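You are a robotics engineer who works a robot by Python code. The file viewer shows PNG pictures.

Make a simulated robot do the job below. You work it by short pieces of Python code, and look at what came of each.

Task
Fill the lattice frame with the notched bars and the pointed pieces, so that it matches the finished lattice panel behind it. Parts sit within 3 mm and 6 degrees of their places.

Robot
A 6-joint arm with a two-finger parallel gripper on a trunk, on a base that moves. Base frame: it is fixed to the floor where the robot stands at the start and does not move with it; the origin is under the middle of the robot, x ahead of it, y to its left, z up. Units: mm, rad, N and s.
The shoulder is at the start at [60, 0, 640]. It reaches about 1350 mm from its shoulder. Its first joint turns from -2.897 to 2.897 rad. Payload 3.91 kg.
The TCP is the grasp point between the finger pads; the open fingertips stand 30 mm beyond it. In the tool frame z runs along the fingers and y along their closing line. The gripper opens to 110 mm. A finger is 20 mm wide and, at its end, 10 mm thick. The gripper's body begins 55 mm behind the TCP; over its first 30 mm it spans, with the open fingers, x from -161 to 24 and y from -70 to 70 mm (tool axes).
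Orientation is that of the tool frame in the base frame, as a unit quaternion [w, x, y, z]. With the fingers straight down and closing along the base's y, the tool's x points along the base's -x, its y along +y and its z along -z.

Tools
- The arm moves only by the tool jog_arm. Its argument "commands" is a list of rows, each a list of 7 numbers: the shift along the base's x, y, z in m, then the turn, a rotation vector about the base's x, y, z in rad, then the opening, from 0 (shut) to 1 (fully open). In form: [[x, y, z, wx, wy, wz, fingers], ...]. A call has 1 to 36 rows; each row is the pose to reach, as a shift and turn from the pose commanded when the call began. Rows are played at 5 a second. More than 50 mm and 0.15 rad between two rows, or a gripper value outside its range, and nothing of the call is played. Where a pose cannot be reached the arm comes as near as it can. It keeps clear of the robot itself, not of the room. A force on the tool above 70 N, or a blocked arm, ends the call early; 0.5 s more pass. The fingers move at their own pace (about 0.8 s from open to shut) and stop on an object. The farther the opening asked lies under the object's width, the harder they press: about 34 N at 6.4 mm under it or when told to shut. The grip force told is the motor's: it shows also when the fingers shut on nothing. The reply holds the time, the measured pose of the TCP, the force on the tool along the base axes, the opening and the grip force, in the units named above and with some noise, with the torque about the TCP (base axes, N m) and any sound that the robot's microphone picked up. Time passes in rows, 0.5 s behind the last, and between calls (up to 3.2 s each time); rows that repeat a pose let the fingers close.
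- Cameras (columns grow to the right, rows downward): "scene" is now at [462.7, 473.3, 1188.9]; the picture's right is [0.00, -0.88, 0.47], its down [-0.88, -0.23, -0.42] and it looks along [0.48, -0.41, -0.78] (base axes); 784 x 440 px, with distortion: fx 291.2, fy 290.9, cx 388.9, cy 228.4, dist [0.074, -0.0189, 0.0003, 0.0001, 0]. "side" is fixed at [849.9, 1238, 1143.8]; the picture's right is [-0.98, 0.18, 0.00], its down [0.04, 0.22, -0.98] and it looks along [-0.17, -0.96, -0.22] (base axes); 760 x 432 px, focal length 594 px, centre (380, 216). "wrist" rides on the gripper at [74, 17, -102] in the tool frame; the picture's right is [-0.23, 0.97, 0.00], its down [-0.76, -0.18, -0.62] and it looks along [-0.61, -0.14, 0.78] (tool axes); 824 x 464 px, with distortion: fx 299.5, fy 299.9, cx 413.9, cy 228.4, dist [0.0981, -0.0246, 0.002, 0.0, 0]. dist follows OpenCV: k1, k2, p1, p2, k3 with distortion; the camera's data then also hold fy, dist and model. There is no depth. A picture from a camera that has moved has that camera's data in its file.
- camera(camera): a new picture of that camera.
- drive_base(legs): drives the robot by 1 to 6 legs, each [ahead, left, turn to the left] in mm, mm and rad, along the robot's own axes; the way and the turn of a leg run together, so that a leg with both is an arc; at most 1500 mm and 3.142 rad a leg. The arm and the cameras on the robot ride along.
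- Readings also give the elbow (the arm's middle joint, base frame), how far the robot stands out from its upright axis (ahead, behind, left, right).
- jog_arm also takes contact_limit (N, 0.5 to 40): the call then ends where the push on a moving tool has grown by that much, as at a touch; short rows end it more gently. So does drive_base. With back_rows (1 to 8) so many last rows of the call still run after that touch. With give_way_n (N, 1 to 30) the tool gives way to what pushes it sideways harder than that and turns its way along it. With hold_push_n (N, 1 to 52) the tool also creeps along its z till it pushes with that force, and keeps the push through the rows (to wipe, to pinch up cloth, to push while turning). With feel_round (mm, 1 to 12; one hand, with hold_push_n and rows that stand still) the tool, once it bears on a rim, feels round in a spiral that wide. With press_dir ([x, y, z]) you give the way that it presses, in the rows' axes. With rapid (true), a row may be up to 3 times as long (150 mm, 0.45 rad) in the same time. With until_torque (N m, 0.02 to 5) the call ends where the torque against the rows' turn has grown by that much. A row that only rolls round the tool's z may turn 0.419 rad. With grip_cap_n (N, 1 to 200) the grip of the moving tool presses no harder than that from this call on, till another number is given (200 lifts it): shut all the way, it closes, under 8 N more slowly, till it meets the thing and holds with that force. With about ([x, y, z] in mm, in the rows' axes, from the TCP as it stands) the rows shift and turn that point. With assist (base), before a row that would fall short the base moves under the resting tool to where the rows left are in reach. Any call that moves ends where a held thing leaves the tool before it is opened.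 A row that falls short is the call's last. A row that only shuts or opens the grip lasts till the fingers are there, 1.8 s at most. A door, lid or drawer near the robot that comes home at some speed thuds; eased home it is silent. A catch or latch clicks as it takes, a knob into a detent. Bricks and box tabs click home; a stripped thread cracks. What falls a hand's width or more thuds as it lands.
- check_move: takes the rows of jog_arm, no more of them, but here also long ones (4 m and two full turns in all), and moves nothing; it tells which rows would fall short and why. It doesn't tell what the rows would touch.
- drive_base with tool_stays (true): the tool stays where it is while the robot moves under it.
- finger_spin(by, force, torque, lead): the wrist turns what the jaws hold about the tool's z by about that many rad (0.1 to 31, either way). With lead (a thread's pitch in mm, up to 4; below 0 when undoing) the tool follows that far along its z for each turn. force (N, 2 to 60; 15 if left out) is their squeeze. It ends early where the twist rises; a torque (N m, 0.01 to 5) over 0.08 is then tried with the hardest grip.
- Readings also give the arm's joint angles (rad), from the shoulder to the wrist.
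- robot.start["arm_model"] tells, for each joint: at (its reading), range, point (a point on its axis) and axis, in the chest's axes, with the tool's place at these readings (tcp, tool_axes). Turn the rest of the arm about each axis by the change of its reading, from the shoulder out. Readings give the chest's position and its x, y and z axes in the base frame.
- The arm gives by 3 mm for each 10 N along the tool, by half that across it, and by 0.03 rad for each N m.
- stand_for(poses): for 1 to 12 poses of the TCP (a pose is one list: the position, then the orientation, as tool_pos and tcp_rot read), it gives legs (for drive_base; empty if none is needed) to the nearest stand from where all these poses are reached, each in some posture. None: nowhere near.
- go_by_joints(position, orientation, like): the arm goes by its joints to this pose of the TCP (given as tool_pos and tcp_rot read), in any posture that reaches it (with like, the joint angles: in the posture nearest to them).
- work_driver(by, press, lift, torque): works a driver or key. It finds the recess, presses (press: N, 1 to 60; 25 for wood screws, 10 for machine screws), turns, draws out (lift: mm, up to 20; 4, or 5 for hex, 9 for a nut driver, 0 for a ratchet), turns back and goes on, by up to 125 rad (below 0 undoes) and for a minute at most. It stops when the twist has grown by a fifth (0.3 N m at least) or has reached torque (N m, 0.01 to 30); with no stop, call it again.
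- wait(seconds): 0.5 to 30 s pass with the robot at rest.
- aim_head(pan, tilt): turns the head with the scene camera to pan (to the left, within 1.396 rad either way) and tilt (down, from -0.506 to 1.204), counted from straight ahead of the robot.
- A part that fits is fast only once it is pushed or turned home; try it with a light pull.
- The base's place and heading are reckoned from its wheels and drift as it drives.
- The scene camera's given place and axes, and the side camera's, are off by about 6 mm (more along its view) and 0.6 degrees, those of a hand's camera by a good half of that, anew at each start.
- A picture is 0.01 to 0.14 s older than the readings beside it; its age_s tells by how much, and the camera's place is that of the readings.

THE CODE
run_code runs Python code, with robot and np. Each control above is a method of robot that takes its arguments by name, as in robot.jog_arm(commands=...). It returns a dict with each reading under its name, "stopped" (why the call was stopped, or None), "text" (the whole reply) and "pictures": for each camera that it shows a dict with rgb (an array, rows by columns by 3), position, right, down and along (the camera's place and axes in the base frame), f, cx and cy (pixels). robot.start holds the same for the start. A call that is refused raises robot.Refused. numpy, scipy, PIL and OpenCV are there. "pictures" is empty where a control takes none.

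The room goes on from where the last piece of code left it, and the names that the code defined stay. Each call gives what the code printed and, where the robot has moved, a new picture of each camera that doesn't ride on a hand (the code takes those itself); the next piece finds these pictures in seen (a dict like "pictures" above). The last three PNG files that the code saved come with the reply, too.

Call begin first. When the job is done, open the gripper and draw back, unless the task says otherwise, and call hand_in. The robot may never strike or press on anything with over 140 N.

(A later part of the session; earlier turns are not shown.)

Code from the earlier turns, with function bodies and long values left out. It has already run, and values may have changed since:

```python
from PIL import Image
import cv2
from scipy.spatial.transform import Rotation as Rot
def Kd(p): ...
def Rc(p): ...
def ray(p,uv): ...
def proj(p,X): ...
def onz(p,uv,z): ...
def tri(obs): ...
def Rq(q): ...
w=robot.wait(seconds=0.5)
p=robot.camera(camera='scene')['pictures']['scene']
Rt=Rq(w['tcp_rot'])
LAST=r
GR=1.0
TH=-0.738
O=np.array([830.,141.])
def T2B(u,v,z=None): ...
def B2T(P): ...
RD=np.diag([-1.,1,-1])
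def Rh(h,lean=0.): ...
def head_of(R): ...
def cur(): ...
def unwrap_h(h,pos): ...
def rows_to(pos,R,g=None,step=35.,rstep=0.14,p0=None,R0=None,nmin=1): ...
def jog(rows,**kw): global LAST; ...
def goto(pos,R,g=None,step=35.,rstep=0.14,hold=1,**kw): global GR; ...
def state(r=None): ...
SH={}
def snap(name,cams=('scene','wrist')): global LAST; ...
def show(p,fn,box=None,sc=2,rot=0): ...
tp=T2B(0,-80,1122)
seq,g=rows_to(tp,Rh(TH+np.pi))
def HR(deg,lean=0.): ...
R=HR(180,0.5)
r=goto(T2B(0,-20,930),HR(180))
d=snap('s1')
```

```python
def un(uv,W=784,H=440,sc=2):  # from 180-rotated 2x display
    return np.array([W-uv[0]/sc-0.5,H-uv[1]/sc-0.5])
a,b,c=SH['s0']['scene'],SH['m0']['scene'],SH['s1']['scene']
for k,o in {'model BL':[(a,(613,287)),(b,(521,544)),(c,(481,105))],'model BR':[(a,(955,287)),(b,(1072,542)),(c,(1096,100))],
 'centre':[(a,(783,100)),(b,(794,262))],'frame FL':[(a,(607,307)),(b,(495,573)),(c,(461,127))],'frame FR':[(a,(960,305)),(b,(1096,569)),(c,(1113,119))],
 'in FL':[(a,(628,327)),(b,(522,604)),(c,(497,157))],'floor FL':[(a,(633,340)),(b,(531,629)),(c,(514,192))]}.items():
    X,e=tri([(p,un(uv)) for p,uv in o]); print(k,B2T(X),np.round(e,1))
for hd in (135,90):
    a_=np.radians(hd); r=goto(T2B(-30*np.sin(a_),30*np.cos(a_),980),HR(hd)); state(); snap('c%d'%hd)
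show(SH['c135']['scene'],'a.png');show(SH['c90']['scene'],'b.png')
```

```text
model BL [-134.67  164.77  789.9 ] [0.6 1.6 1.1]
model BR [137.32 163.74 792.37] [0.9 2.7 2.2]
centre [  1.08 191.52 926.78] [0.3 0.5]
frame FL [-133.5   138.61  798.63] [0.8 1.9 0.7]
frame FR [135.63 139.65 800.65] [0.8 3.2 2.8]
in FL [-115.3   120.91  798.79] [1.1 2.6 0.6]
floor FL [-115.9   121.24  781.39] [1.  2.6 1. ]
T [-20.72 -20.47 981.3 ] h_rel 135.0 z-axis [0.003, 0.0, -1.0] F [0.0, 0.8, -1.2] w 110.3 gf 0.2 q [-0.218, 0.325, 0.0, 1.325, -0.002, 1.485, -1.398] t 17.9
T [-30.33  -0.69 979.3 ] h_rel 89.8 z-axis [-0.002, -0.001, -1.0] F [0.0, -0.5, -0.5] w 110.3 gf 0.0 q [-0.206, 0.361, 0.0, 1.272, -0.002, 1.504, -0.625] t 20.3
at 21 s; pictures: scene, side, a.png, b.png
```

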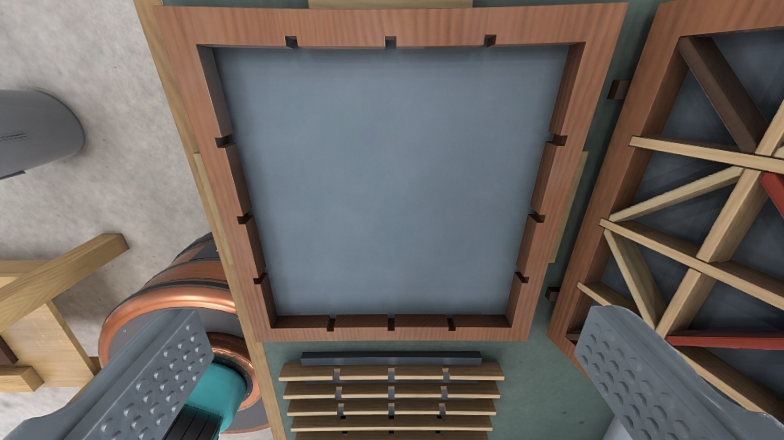

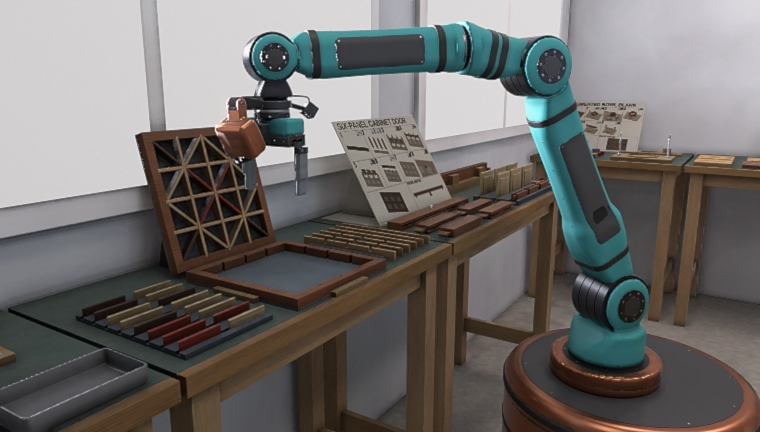

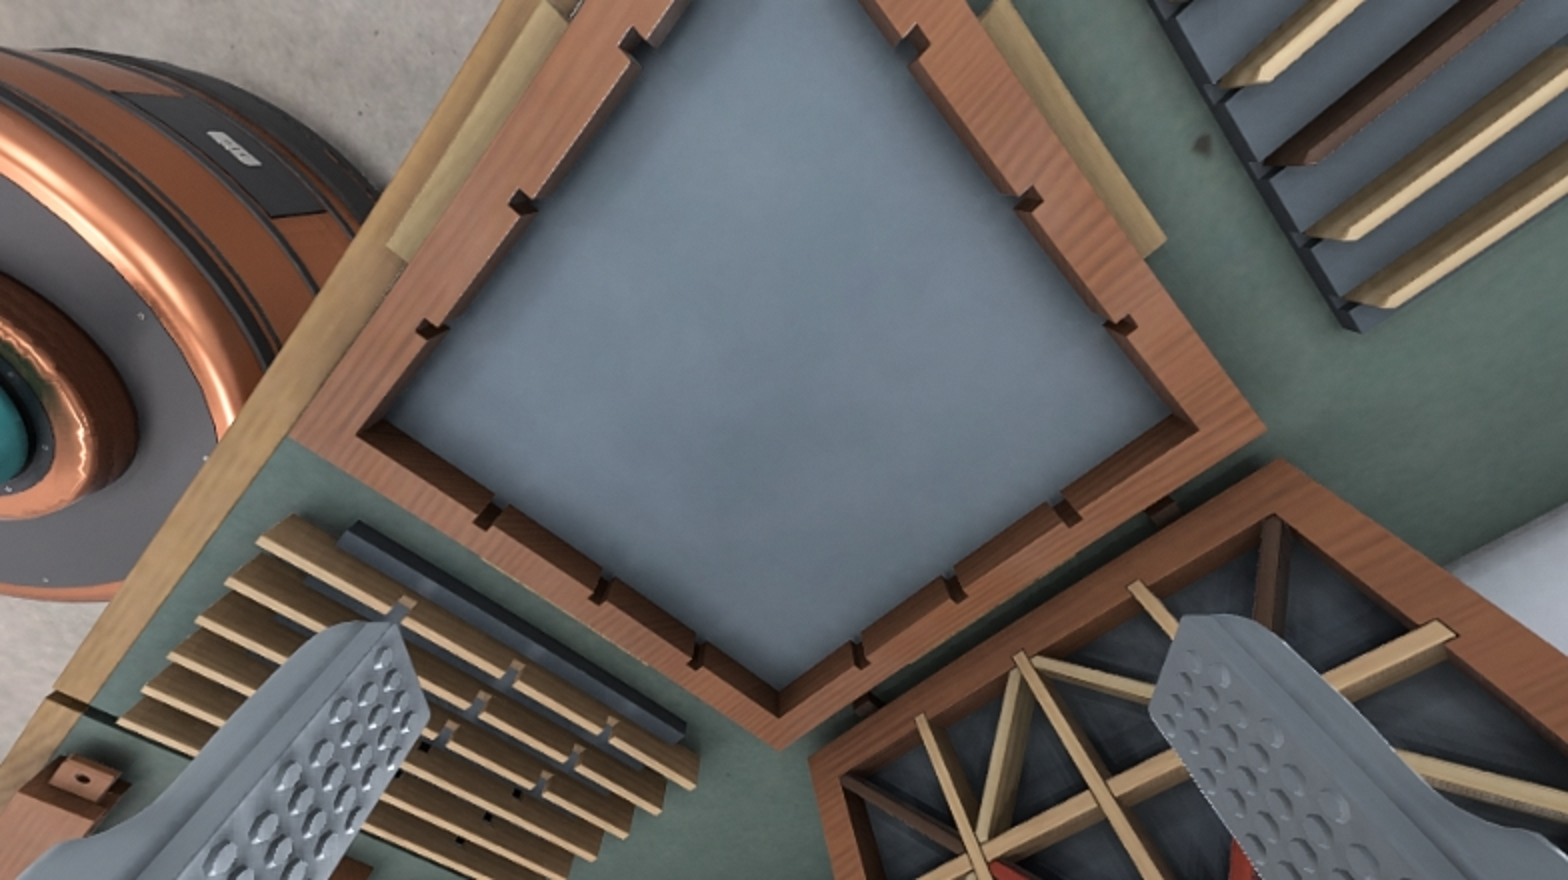

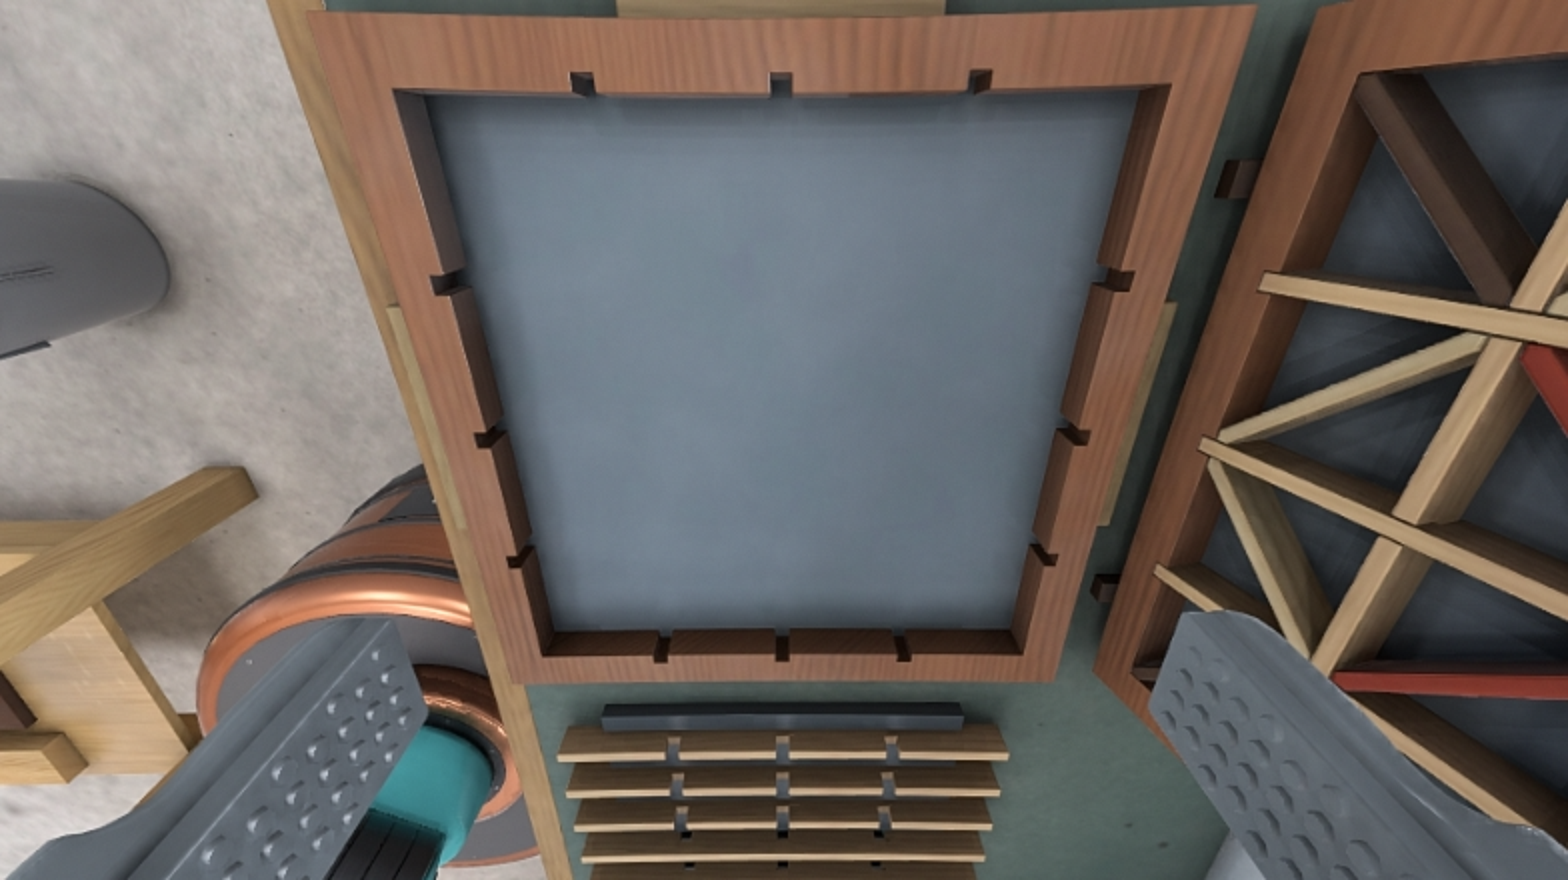

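```python
for hd in (45,0,-45,-90):
    a_=np.radians(hd); r=goto(T2B(-30*np.sin(a_),30*np.cos(a_),980),HR(hd)); state(); d=snap('c%d'%hd); print('ahead',d['r']['stands out'][0]-d['r']['tool_pos'][0],'left',d['r']['stands out'][2]-d['r']['tool_pos'][1])
for k in ('s0','s1','c135','c90'):
    d=SH[k];print(k,'ahead',d['r']['stands out'][0]-d['r']['tool_pos'][0],'left',d['r']['stands out'][2]-d['r']['tool_pos'][1])
show(SH['c0']['scene'],'a.png');show(SH['c-90']['wrist'],'b.png')
```

```text
T [-20.27  21.84 980.5 ] h_rel 44.6 z-axis [-0.0, 0.002, -1.0] F [-0.8, 0.7, 0.0] w 110.3 gf 0.1 q [-0.175, 0.368, 0.0, 1.262, 0.003, 1.508, 0.134] t 22.4
ahead 112.29999999999995 left 163.8
T [  1.07  28.55 979.5 ] h_rel -0.3 z-axis [-0.001, -0.002, -1.0] F [0.2, 0.2, 0.0] w 110.3 gf 0.1 q [-0.154, 0.347, 0.0, 1.295, -0.003, 1.497, 0.894] t 24.5
ahead 105.20000000000005 left 184.0
T [ 18.81  21.97 979.2 ] h_rel -45.0 z-axis [0.0, 0.0, -1.0] F [-0.1, 0.1, 0.0] w 110.3 gf 0.0 q [-0.143, 0.312, 0.0, 1.344, 0.0, 1.478, 1.667] t 26.8
ahead 69.39999999999998 left 192.8
T [ 32.15   0.17 980.4 ] h_rel -90.3 z-axis [-0.0, -0.004, -1.0] F [0.1, -0.3, -1.1] w 110.3 gf 0.1 q [-0.157, 0.272, 0.0, 1.4, -0.005, 1.468, 2.471] t 29.1
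ahead 88.5 left 187.9
s0 ahead 65.70000000000005 left 111.69999999999999
s1 ahead 65.0 left 151.4
c135 ahead 71.10000000000002 left 135.3
c90 ahead 99.20000000000005 left 141.0
at 30 s; pictures: scene, side, a.png, b.png
```

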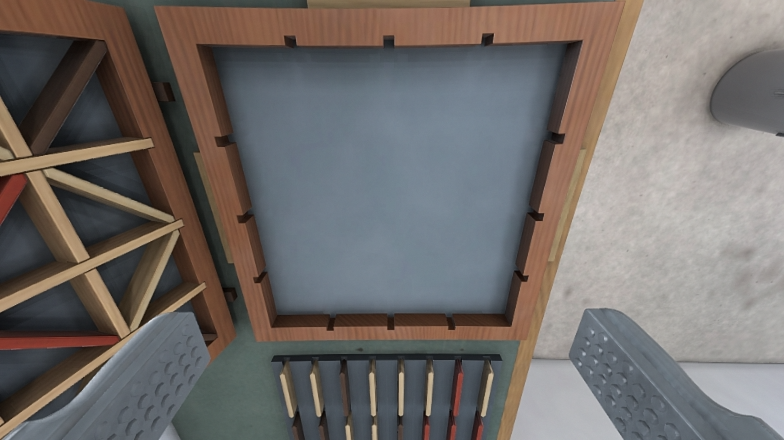

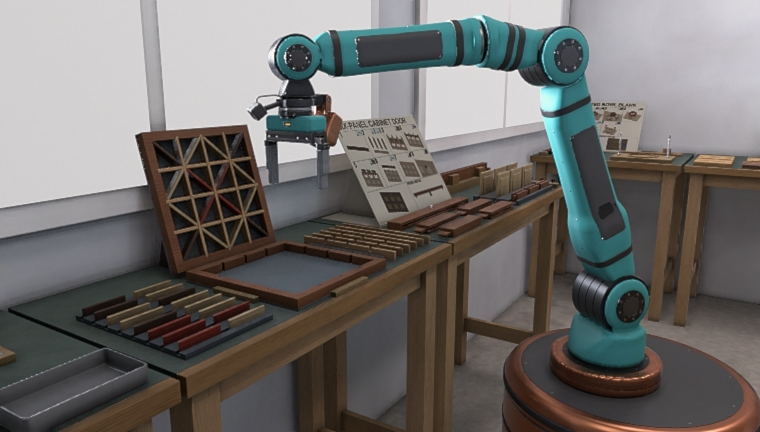

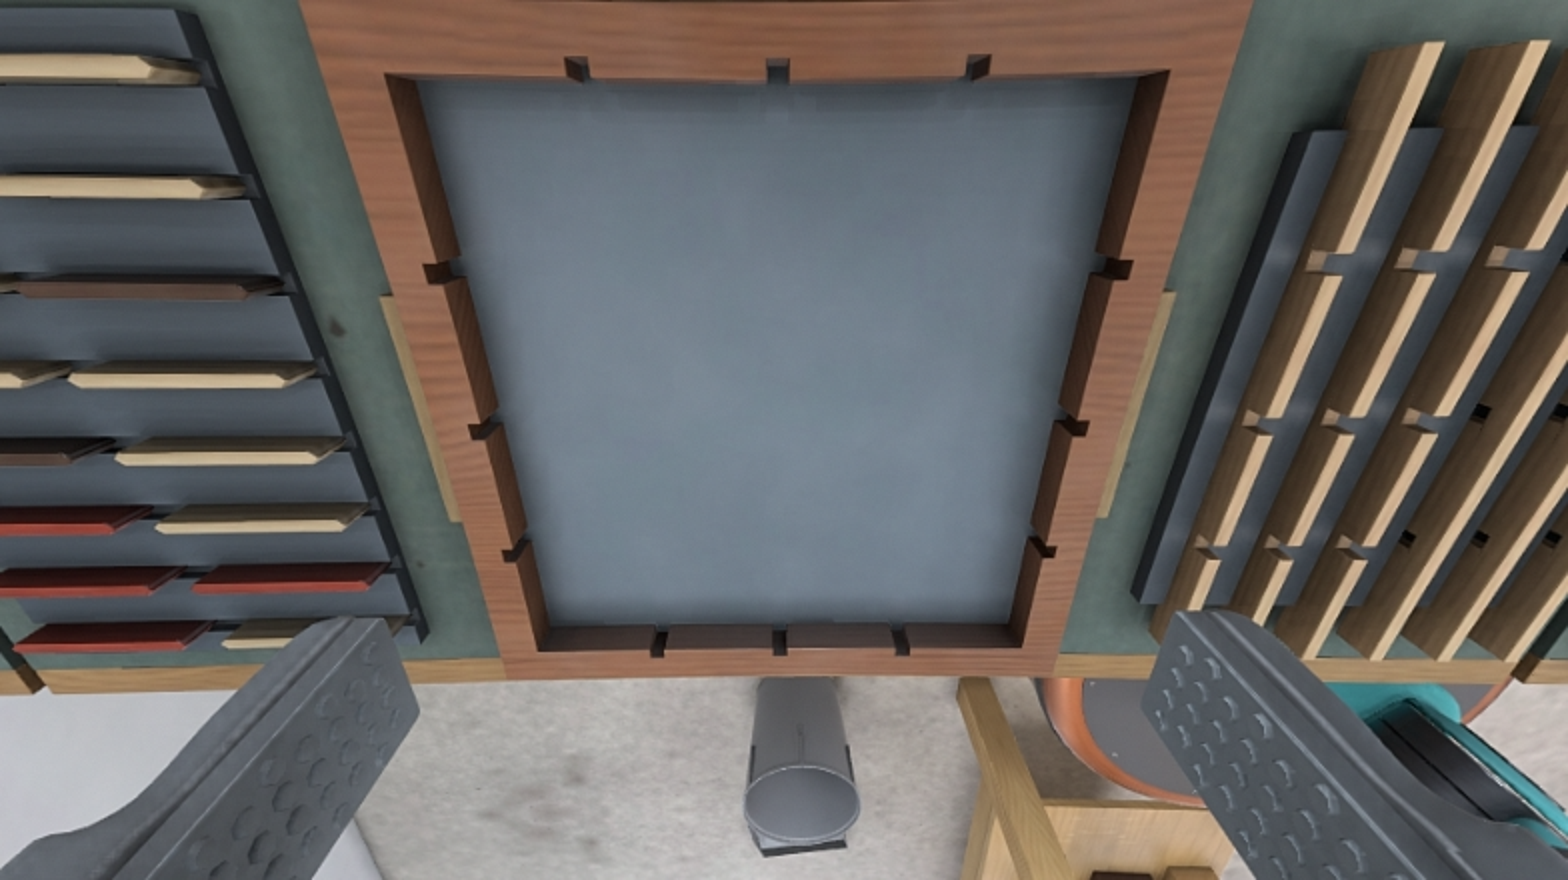

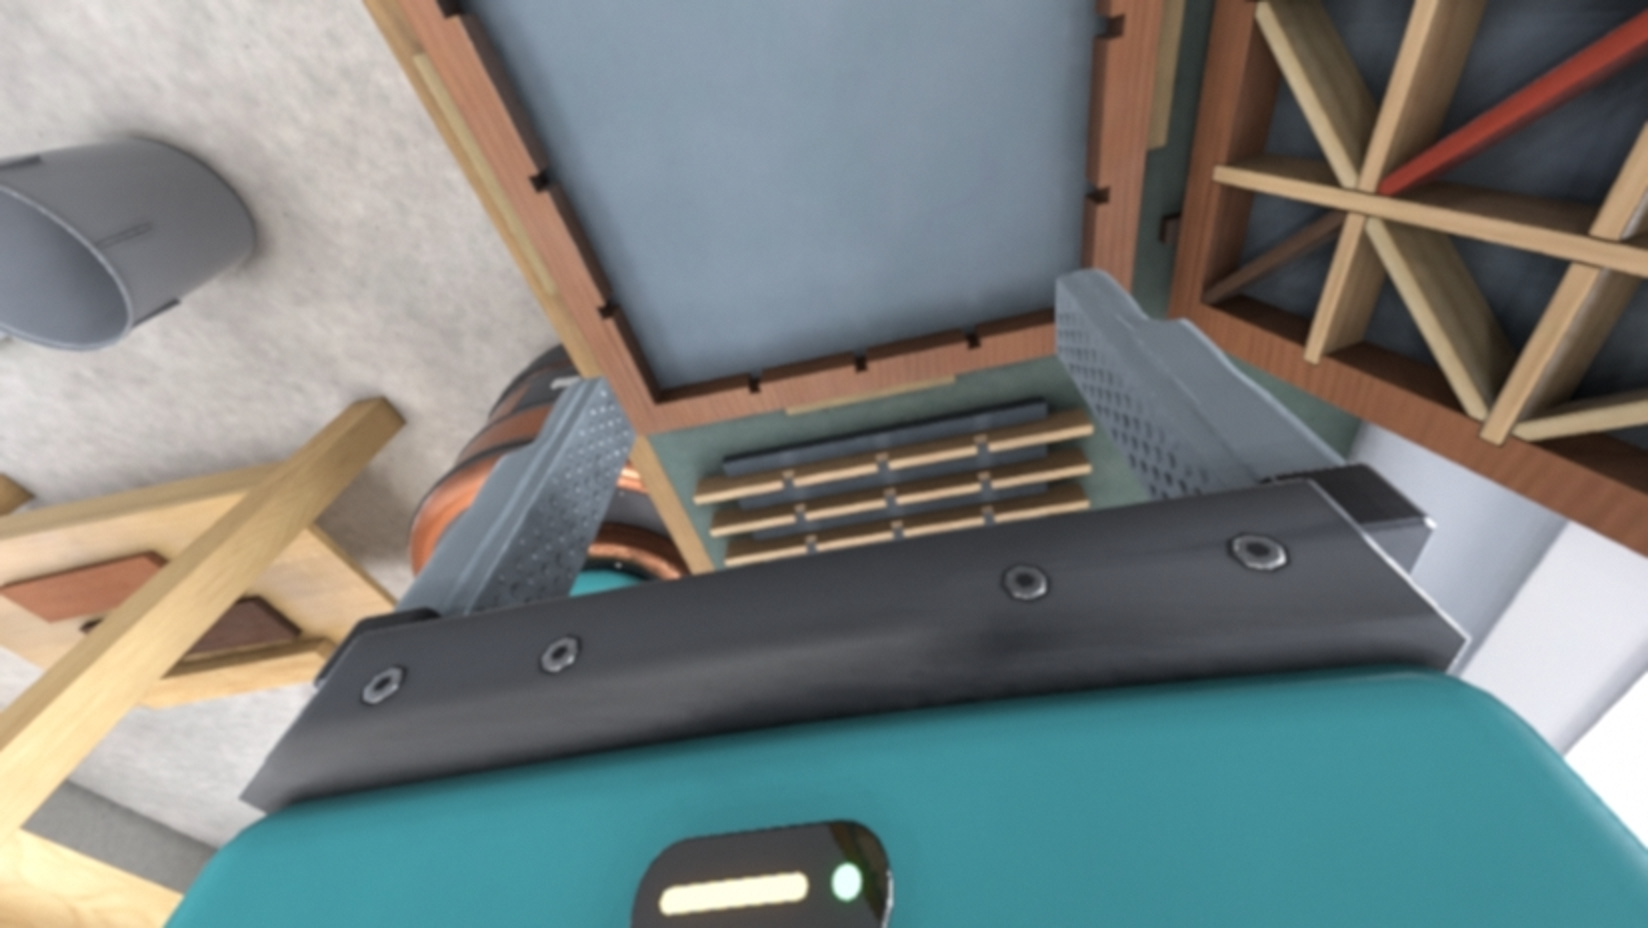

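```python
from scipy.ndimage import map_coordinates,gaussian_filter
from scipy.optimize import least_squares
from PIL import ImageDraw
CAL={'scene':np.zeros(6),'wrist':np.zeros(6)}
def corr(p,dx):
    R=Rc(p); q=dict(p)
    q['position']=np.array(p['position'])+R@dx[:3]
    R2=R@Rot.from_rotvec(dx[3:6]*1e-3).as_matrix()
    q['right'],q['down'],q['along']=R2.T
    return q
def cam(name,c='scene'): return corr(SH[name][c],CAL[c])
def fproj(p,X):
    R=np.array([p['right'],p['down'],p['along']]).T
    Xc=(X-p['position'])@R
    x=Xc[:,0]/Xc[:,2];y=Xc[:,1]/Xc[:,2];r2=x*x+y*y
    k1,k2,p1,p2,k3=p.get('dist',np.zeros(5))
    s=1+k1*r2+k2*r2*r2
    return np.c_[p['f']*(x*s+2*p1*x*y+p2*(r2+2*x*x))+p['cx'],p.get('fy',p['f'])*(y*s+p1*(r2+2*y*y)+2*p2*x*y)+p['cy']]
def infov(p,X,m=4):
    R=np.array([p['right'],p['down'],p['along']]).T
    Xc=(X-p['position'])@R
    ok=(Xc[:,2]>5)&(np.hypot(Xc[:,0],Xc[:,1])<1.62*Xc[:,2])
    uv=fproj(p,X);H,W=p['rgb'].shape[:2]
    return ok&(uv[:,0]>m)&(uv[:,0]<W-1-m)&(uv[:,1]>m)&(uv[:,1]<H-1-m)
def mask_open(c):
    if c=='scene':
        m=np.ones((440,784),np.uint8)
        cv2.fillPoly(m,[np.array([(0,410),(45,392),(155,300),(205,300),(225,360),(180,440),(0,440)]),np.array([(562,355),(582,298),(635,298),(745,395),(784,410),(784,440),(615,440)])],0)
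    else:
        m=np.ones((464,824),np.uint8)
        cv2.fillPoly(m,[np.array([(110,400),(150,315),(190,295),(245,220),(280,180),(310,180),(325,215),(300,285),(562,245),(520,180),(520,130),(560,126),(600,152),(690,225),(725,255),(745,330),(824,420),(824,464),(70,464)])],0)
    return m
MO={c:mask_open(c) for c in('scene','wrist')}
def find_edges(p,X,D,win=4,mask=None,thr=6,pol=None,along=(-1,0,1)):
    # X points, D unit directions; returns idx, measured uv, normals
    ok=infov(p,X,win+2); idx=np.where(ok)[0]
    if len(idx)==0: return idx,np.zeros((0,2)),np.zeros((0,2))
    uv=fproj(p,X[idx]);t=fproj(p,X[idx]+0.5*D[idx])-uv;t/=np.linalg.norm(t,axis=1)[:,None];n=np.c_[-t[:,1],t[:,0]]
    ss=np.arange(-win-1,win+1.01,0.25)
    img=p['rgb'].astype(float)
    prof=0
    for a in along:
        P=uv[:,None,:]+ss[None,:,None]*n[:,None,:]+a*t[:,None,:]
        prof=prof+np.stack([map_coordinates(img[...,k],[P[...,1],P[...,0]],order=1,mode='nearest') for k in range(3)],-1)/len(along)
    prof=gaussian_filter(prof,(0,2.0,0),mode='nearest')
    gv=np.gradient(prof,0.25,axis=1)
    g=np.linalg.norm(gv,axis=2)
    if pol is not None: g=pol(gv,idx,n,uv)
    g[:,:4]=0;g[:,-4:]=0
    k=g.argmax(1);ar=np.arange(len(k));kk=np.clip(k,1,len(ss)-2)
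    a,b,c=g[ar,kk-1],g[ar,kk],g[ar,kk+1]
    off=ss[kk]+0.25*0.5*(a-c)/np.minimum(a-2*b+c,-1e-6)
    good=(b>thr)&(k>4)&(k<len(ss)-5)
    m=uv+off[:,None]*n
    if mask is not None: good&=mask[uv[:,1].astype(int),uv[:,0].astype(int)]>0
    return idx[good],m[good],n[good]
def L2B(P,fp):  # local (u right, v forward, z from top) -> base; fp = x,y,z,heading
    c,s_=np.cos(fp[3]),np.sin(fp[3])
    return np.c_[fp[0]+P[:,0]*s_+P[:,1]*c,fp[1]-P[:,0]*c+P[:,1]*s_,fp[2]+P[:,2]]
def B2L(P,fp):
    P=np.atleast_2d(P);c,s_=np.cos(fp[3]),np.sin(fp[3]);d=P-fp[:3]
    return np.c_[d[:,0]*s_-d[:,1]*c,d[:,0]*c+d[:,1]*s_,d[:,2]]
def frame_pts(dim,slots=False):
    a,b,pitch,sw,sd=dim[:5]
    P=[];D=[]
    tt=np.array([t for t in np.arange(-110,111,4.) if min(abs(t-k*60) for k in(-1,0,1))>7])
    to=np.arange(-128,129,4.)
    P+= [(t,a,0) for t in tt];D+=[(1,0,0)]*len(tt)
    P+= [(t,b,0) for t in to];D+=[(1,0,0)]*len(to)
    if slots:
        for k in(-1,0,1):
            for sg in(-1,1):
                for f in(0.4,0.6): P.append((k*pitch+sg*sw/2,a+f*sd,0));D.append((0,1,0))
            for f in(-1,1): P.append((k*pitch+f,a+sd,0));D.append((1,0,0))
    P=np.array(P,float);D=np.array(D,float)
    Rs=[Rot.from_euler('z',k*np.pi/2).as_matrix() for k in range(4)]
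    return np.vstack([P@R.T for R in Rs]),np.vstack([D@R.T for R in Rs])
def draw(p,X,fn,sc=2,box=None,extra=None,rot=0):
    im=Image.fromarray(p['rgb']); box=box or (0,0,im.width,im.height)
    im=im.crop(box); im=im.resize((int(im.width*sc),int(im.height*sc)),Image.BICUBIC);dr=ImageDraw.Draw(im)
    X=np.array(X,float).reshape(-1,3)
    for pts,col in ((fproj(p,X[infov(p,X,0)]),(0,255,0)),(extra,(255,0,255))):
        if pts is None: continue
        for u,v in pts:
            x,y=(u-box[0]+.5)*sc-.5,(v-box[1]+.5)*sc-.5; dr.ellipse((x-1,y-1,x+1,y+1),fill=col)
    if rot: im=im.rotate(rot,expand=True)
    if fn: im.save(fn)
    return im
# coarse by hand-picked inner corners
def two(uv): return np.array(uv)/2-0.25
man=[('c90',(-1,-1),two((393,89))),('c90',(-1,1),two((1171,84))),('c90',(1,-1),two((542,657))),('c90',(1,1),two((1025,654))),
('c0',(-1,1),two((384,73))),('c0',(1,1),two((1170,70))),('c0',(-1,-1),two((538,651))),('c0',(1,-1),two((1022,647))),
('c135',(1,-1),two((356,435))),('c135',(-1,1),two((1198,430))),('c135',(1,1),two((779,717))),
('s1',(-1,1),un((497,157))),('s1',(1,1),un((1081,151))),('m0',(-1,1),un((522,604))),('m0',(1,1),un((1072,602))),
('s0',(-1,1),un((628,327))),('s0',(1,1),un((940,325))),('s0',(-1,-1),un((577,663))),('s0',(1,-1),un((991,660)))]
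def res(x):
    o=[]
    for n,c,uv in man:
        o+=list(fproj(corr(SH[n]['scene'],x[:6]),L2B(np.array([[c[0]*x[10],c[1]*x[10],0]]),x[6:10]))[0]-uv)
    return np.r_[o,x[:3]/10,x[3:6]/20]
S=least_squares(res,np.r_[np.zeros(6),830,141,800,TH,117]);print(S.x,S.x[9],np.std(S.fun))
CAL['scene']=S.x[:6].copy();FP=S.x[6:10].copy();DIM=np.array([S.x[10],S.x[10]+18,60,7,6.])
P,D=frame_pts(DIM,True)
draw(cam('c0'),L2B(P,FP),'a.png');draw(cam('c-90','wrist'),L2B(P,FP),'b.png')
```

```text
[ -0.05  -1.8   -4.67  -1.81  -0.95  10.61 829.58 139.44 803.79  -0.74 115.98] -0.743924636115294 0.36675151186814603
at 30 s; pictures: a.png, b.png
```

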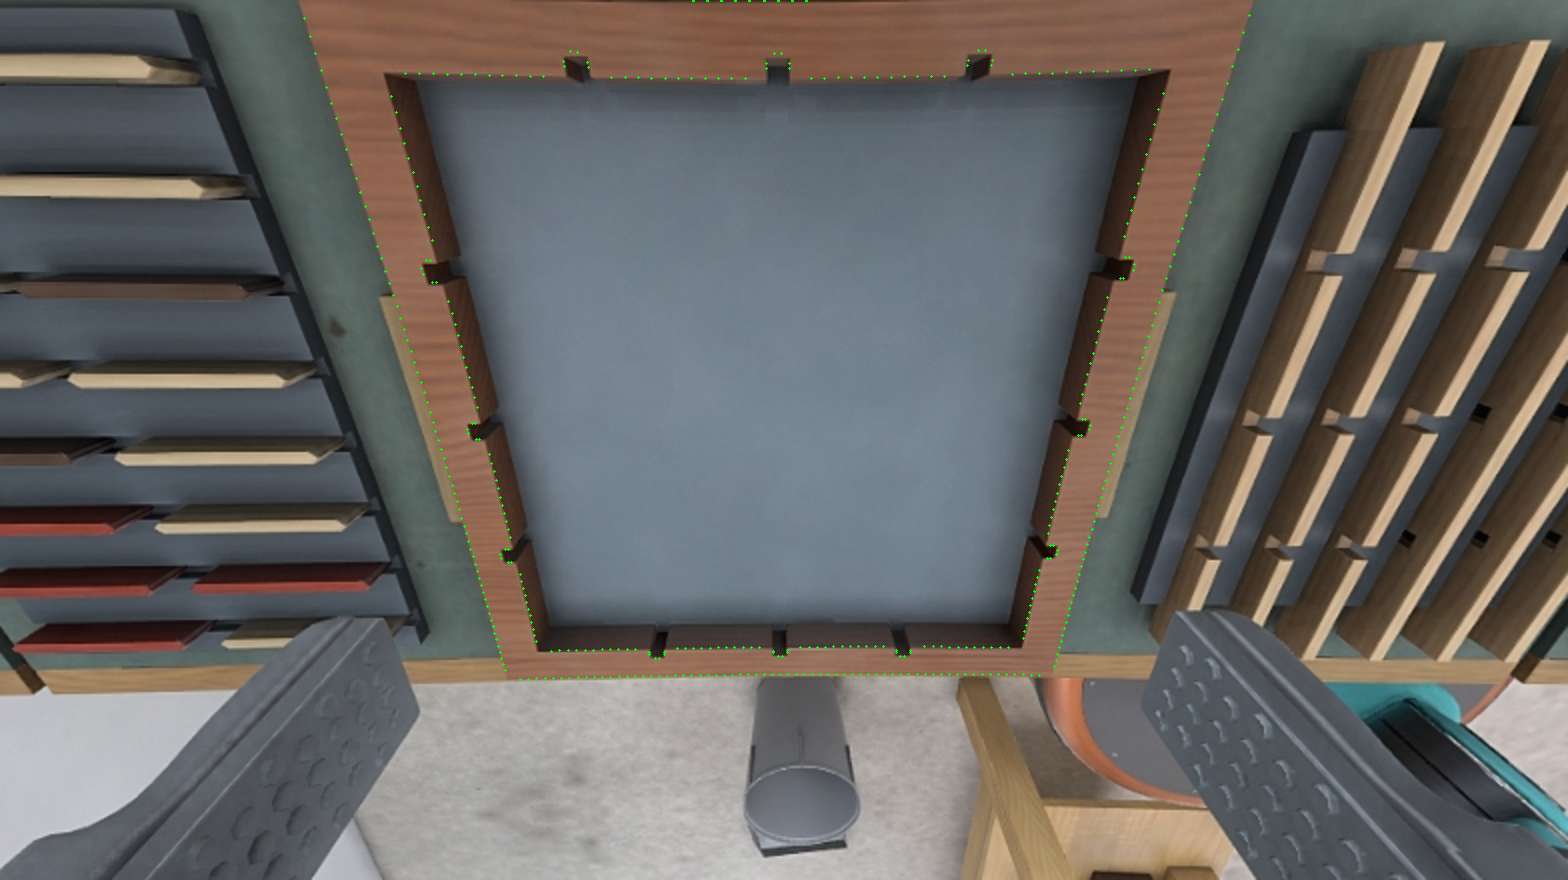

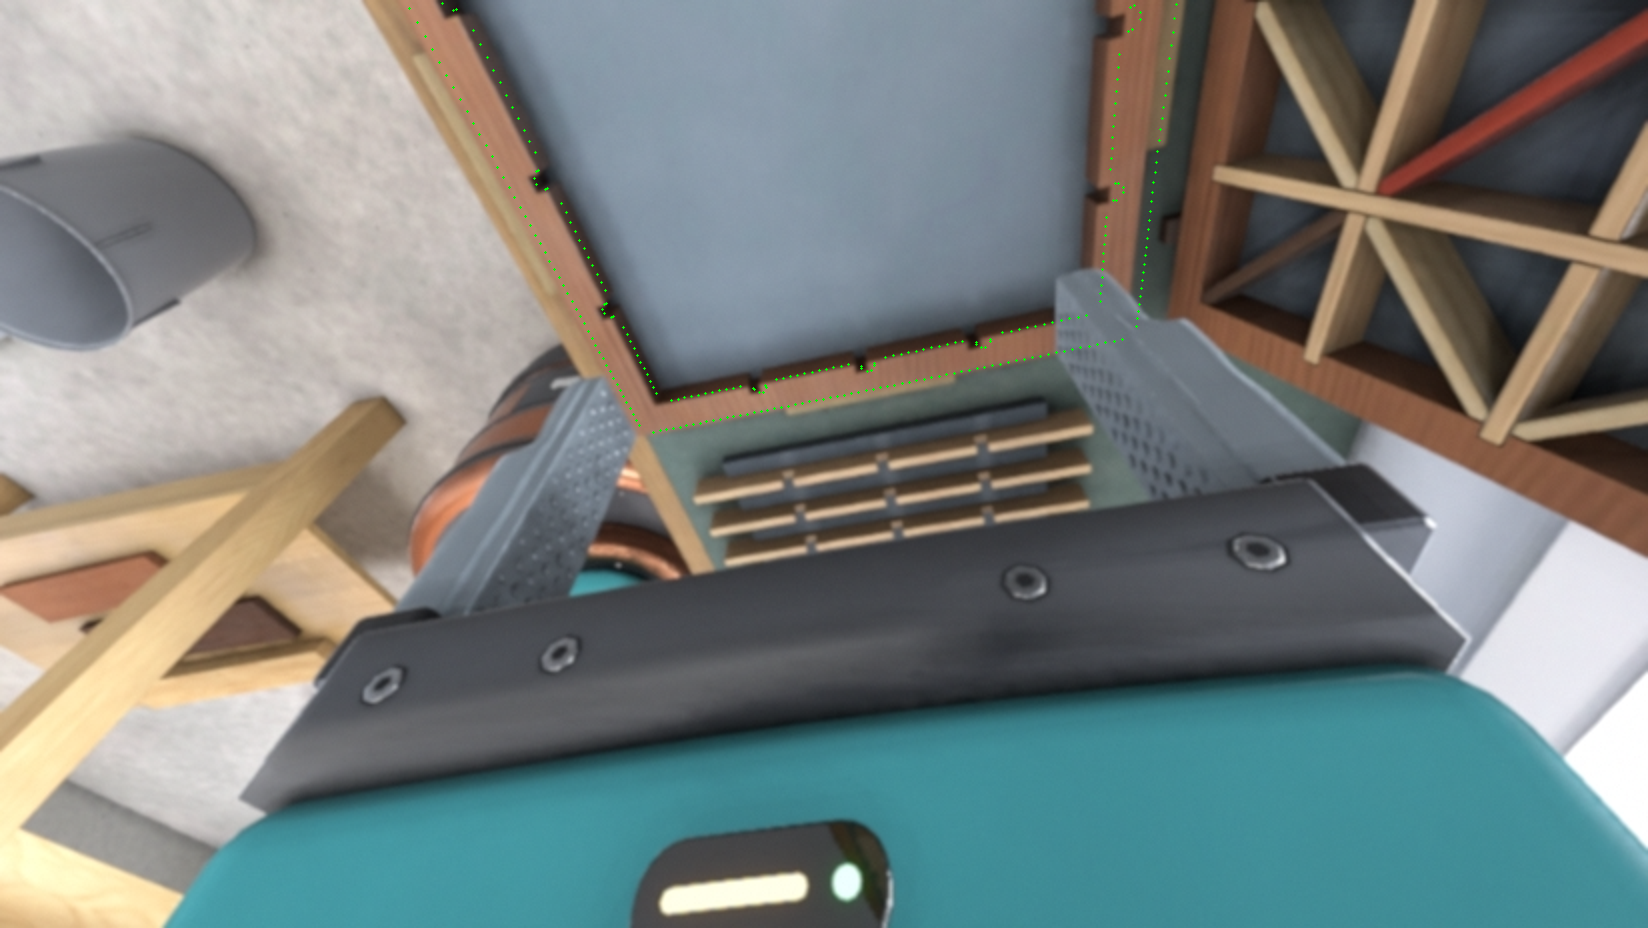

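```python
tgt=T2B(30,-575); print(tgt)
r=goto(T2B(0,-30,1020),HR(-90)); state()
r=robot.drive_base(legs=[[float(tgt[0]-0.9),float(tgt[1]),0.0]],tool_stays=True); LAST=r
print(r['text']); state()
d=snap('d0')
P,D=frame_pts(DIM,True)
draw(cam('d0'),L2B(P,FP),'a.png')
```

```text
[384.42 505.67]
T [  -0.05  -31.   1019.9 ] h_rel -90.4 z-axis [-0.005, 0.007, -1.0] F [-0.3, -0.7, 0.8] w 110.3 gf 0.0 q [-0.211, 0.286, 0.0, 1.309, 0.007, 1.545, 2.525] t 30.5
time: 43.8
tool_pos: [819.3, 190.8, 1019.8]
tcp_rot: [-0.005, 0.913, 0.409, 0.0]
ft_force: [0.8, -0.2, -0.1]
ft_torque: [-0.02, -0.01, 0.04]
gripper_width: 110.3
finger_force: 0.0
joint angles: [0.763, -0.159, 0.0, 1.826, 0.005, 1.482, 1.55]
elbow: [414.6, 561.8, 1233.3]
robot x, y, heading: [390.2, 528.3, 0.013]
stands out: [513.0, 305.0, 305.0, 451.0]
chest position: [452.6, 530.0, 640.6]
chest axes: [[0.9999, 0.0127, -0.0019], [-0.0127, 0.9999, 0.0009], [0.0019, -0.0009, 1.0]]
head pan, tilt: [0.002, 0.469]
T [ -29.64  -41.42 1019.8 ] h_rel -89.5 z-axis [-0.004, 0.009, -1.0] F [0.8, -0.2, -0.1] w 110.3 gf 0.0 q [0.763, -0.159, 0.0, 1.826, 0.005, 1.482, 1.55] t 43.8
at 44 s; pictures: scene, side, a.png
```

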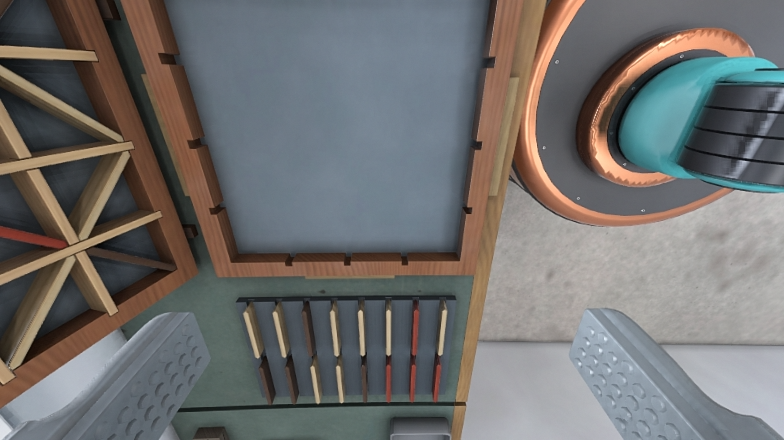

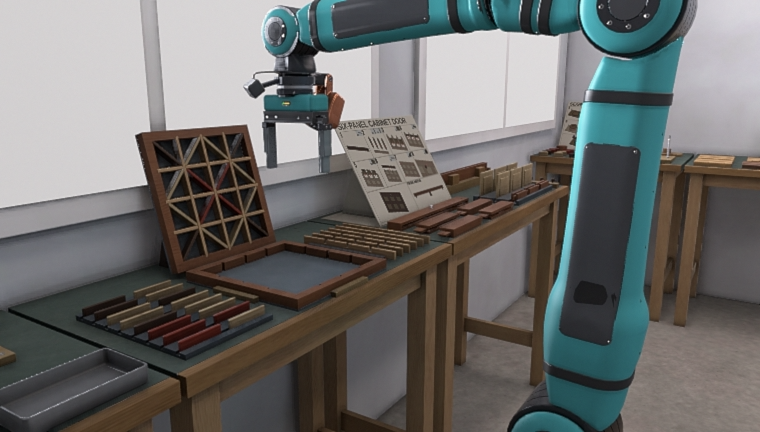

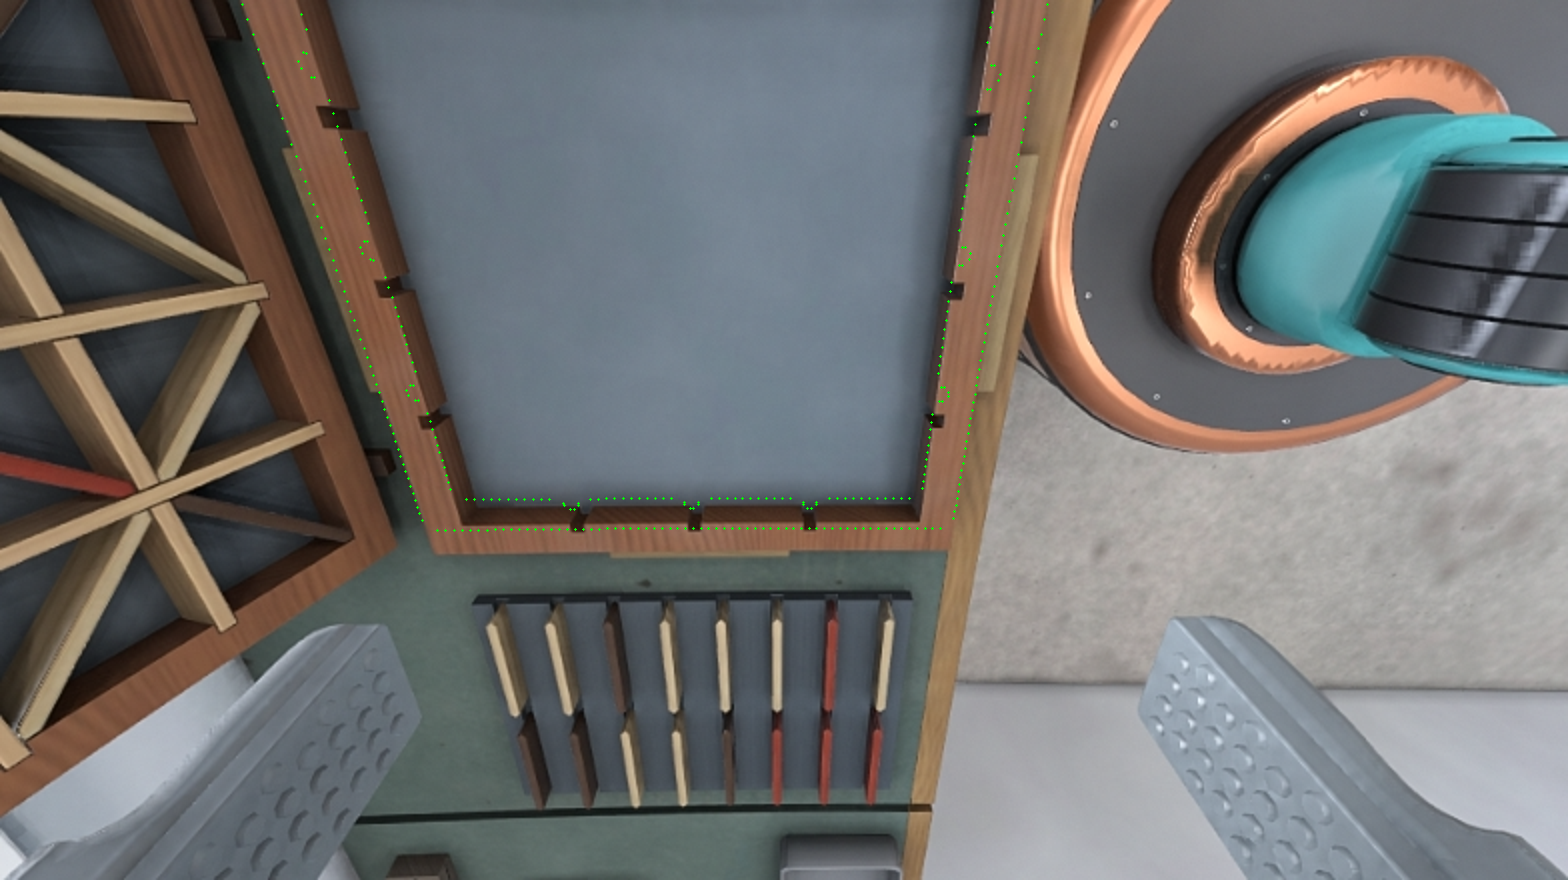

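```python
SHO=np.array([452.6,530.])
def unwrap_h(h,pos):
    az=np.arctan2(pos[1]-SHO[1],pos[0]-SHO[0])
    return az+((h-az+np.pi)%(2*np.pi)-np.pi)
FP0=FP.copy()
p=cam('d0')
A=onz(p,two((464,525)),FP[2]);B=onz(p,two((919,521)),FP[2]);print(B2L(A,FP),B2L(B,FP))
mid=(A+B)/2; th=np.arctan2(*(A-B)[1::-1]); print(th)
FP=np.r_[mid[0]+116*np.sin(th),mid[1]-116*np.cos(th),FP[2],th]; O=FP[:2].copy();TH=FP[3];print(FP)
views=[('e0',0,-10,960,-135,0),('e1',40,0,930,-90,0),('e2',-30,0,990,-90,0.4),('e3',20,-20,900,-45,-0.3),('e4',0,20,900,0,0),('e5',0,-40,1000,0,0.35),('e6',-20,0,940,45,-0.3),('e7',-40,0,900,90,0),('e8',30,-10,960,90,0.4),('e9',-30,-30,930,135,0)]
for n,u,v,z,hd,ln in views:
    r=goto(T2B(u,v,z),HR(hd,ln)); state(); snap(n)
    if r['stopped']: break
draw(cam('e4'),L2B(P,FP),'a.png');draw(cam('e7'),L2B(P,FP),'b.png')
```

```text
[[-130.81  114.53    0.  ]] [[-129.6  -116.42    0.  ]]
-0.7386643480217737
[838.96 150.12 803.79  -0.74]
T [ -1.45  -9.52 959.5 ] h_rel -134.8 z-axis [-0.004, -0.0, -1.0] F [-0.1, 0.2, -0.7] w 110.3 gf 0.0 q [0.787, -0.101, 0.0, 1.88, -0.002, 1.365, 2.321] t 46.7
T [ 41.65  -0.7  930.9 ] h_rel -90.3 z-axis [0.005, 0.004, -1.0] F [-0.3, 1.0, -0.2] w 110.3 gf 0.0 q [0.866, -0.073, 0.0, 1.906, 0.007, 1.306, 1.459] t 49.1
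T [-31.68   0.96 990.2 ] h_rel -90.1 z-axis [0.262, 0.285, -0.922] F [0.0, 0.1, 0.4] w 110.3 gf 0.1 q [0.876, -0.08, 0.0, 1.833, 0.398, 1.45, 1.384] t 50.7
T [ 19.51 -21.4  901.2 ] h_rel -44.9 z-axis [0.013, -0.293, -0.956] F [0.7, 0.3, 0.5] w 110.3 gf 0.0 q [0.747, -0.169, 0.0, 2.072, -0.246, 1.038, 0.892] t 53.9
T [ -0.91  20.33 900.2 ] h_rel 0.2 z-axis [0.001, 0.002, -1.0] F [0.2, 0.0, 0.1] w 110.3 gf 0.1 q [0.791, -0.031, 0.0, 1.92, 0.005, 1.251, -0.042] t 56.6
T [  1.39 -39.52 998.2 ] h_rel 0.1 z-axis [-0.253, 0.231, -0.94] F [0.3, -0.6, -0.5] w 110.3 gf 0.1 q [0.791, -0.038, 0.0, 1.766, -0.012, 1.759, -0.04] t 58.5
T [-20.56  -0.41 941.7 ] h_rel 45.0 z-axis [0.289, 0.013, -0.957] F [0.1, -0.3, 0.4] w 110.3 gf 0.1 q [0.836, -0.148, 0.0, 1.974, 0.248, 1.131, -0.955] t 61.6
T [-40.05   0.64 900.9 ] h_rel 90.0 z-axis [0.004, 0.006, -1.0] F [0.5, -0.4, -0.7] w 110.3 gf 0.0 q [0.717, -0.066, 0.0, 1.955, 0.007, 1.251, -1.538] t 64.1
T [ 31.46  -9.71 958.2 ] h_rel 90.1 z-axis [-0.26, -0.289, -0.921] F [0.3, 0.8, -0.2] w 110.3 gf 0.0 q [0.7, -0.096, 0.0, 1.908, -0.407, 1.367, -1.428] t 66.0
T [-30.31 -30.11 929.6 ] h_rel 135.1 z-axis [0.001, -0.001, -1.0] F [0.2, 0.9, -0.1] w 110.3 gf 0.0 q [0.733, -0.129, 0.0, 1.963, 0.002, 1.304, -2.34] t 68.6
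at 69 s; pictures: scene, side, a.png, b.png
```

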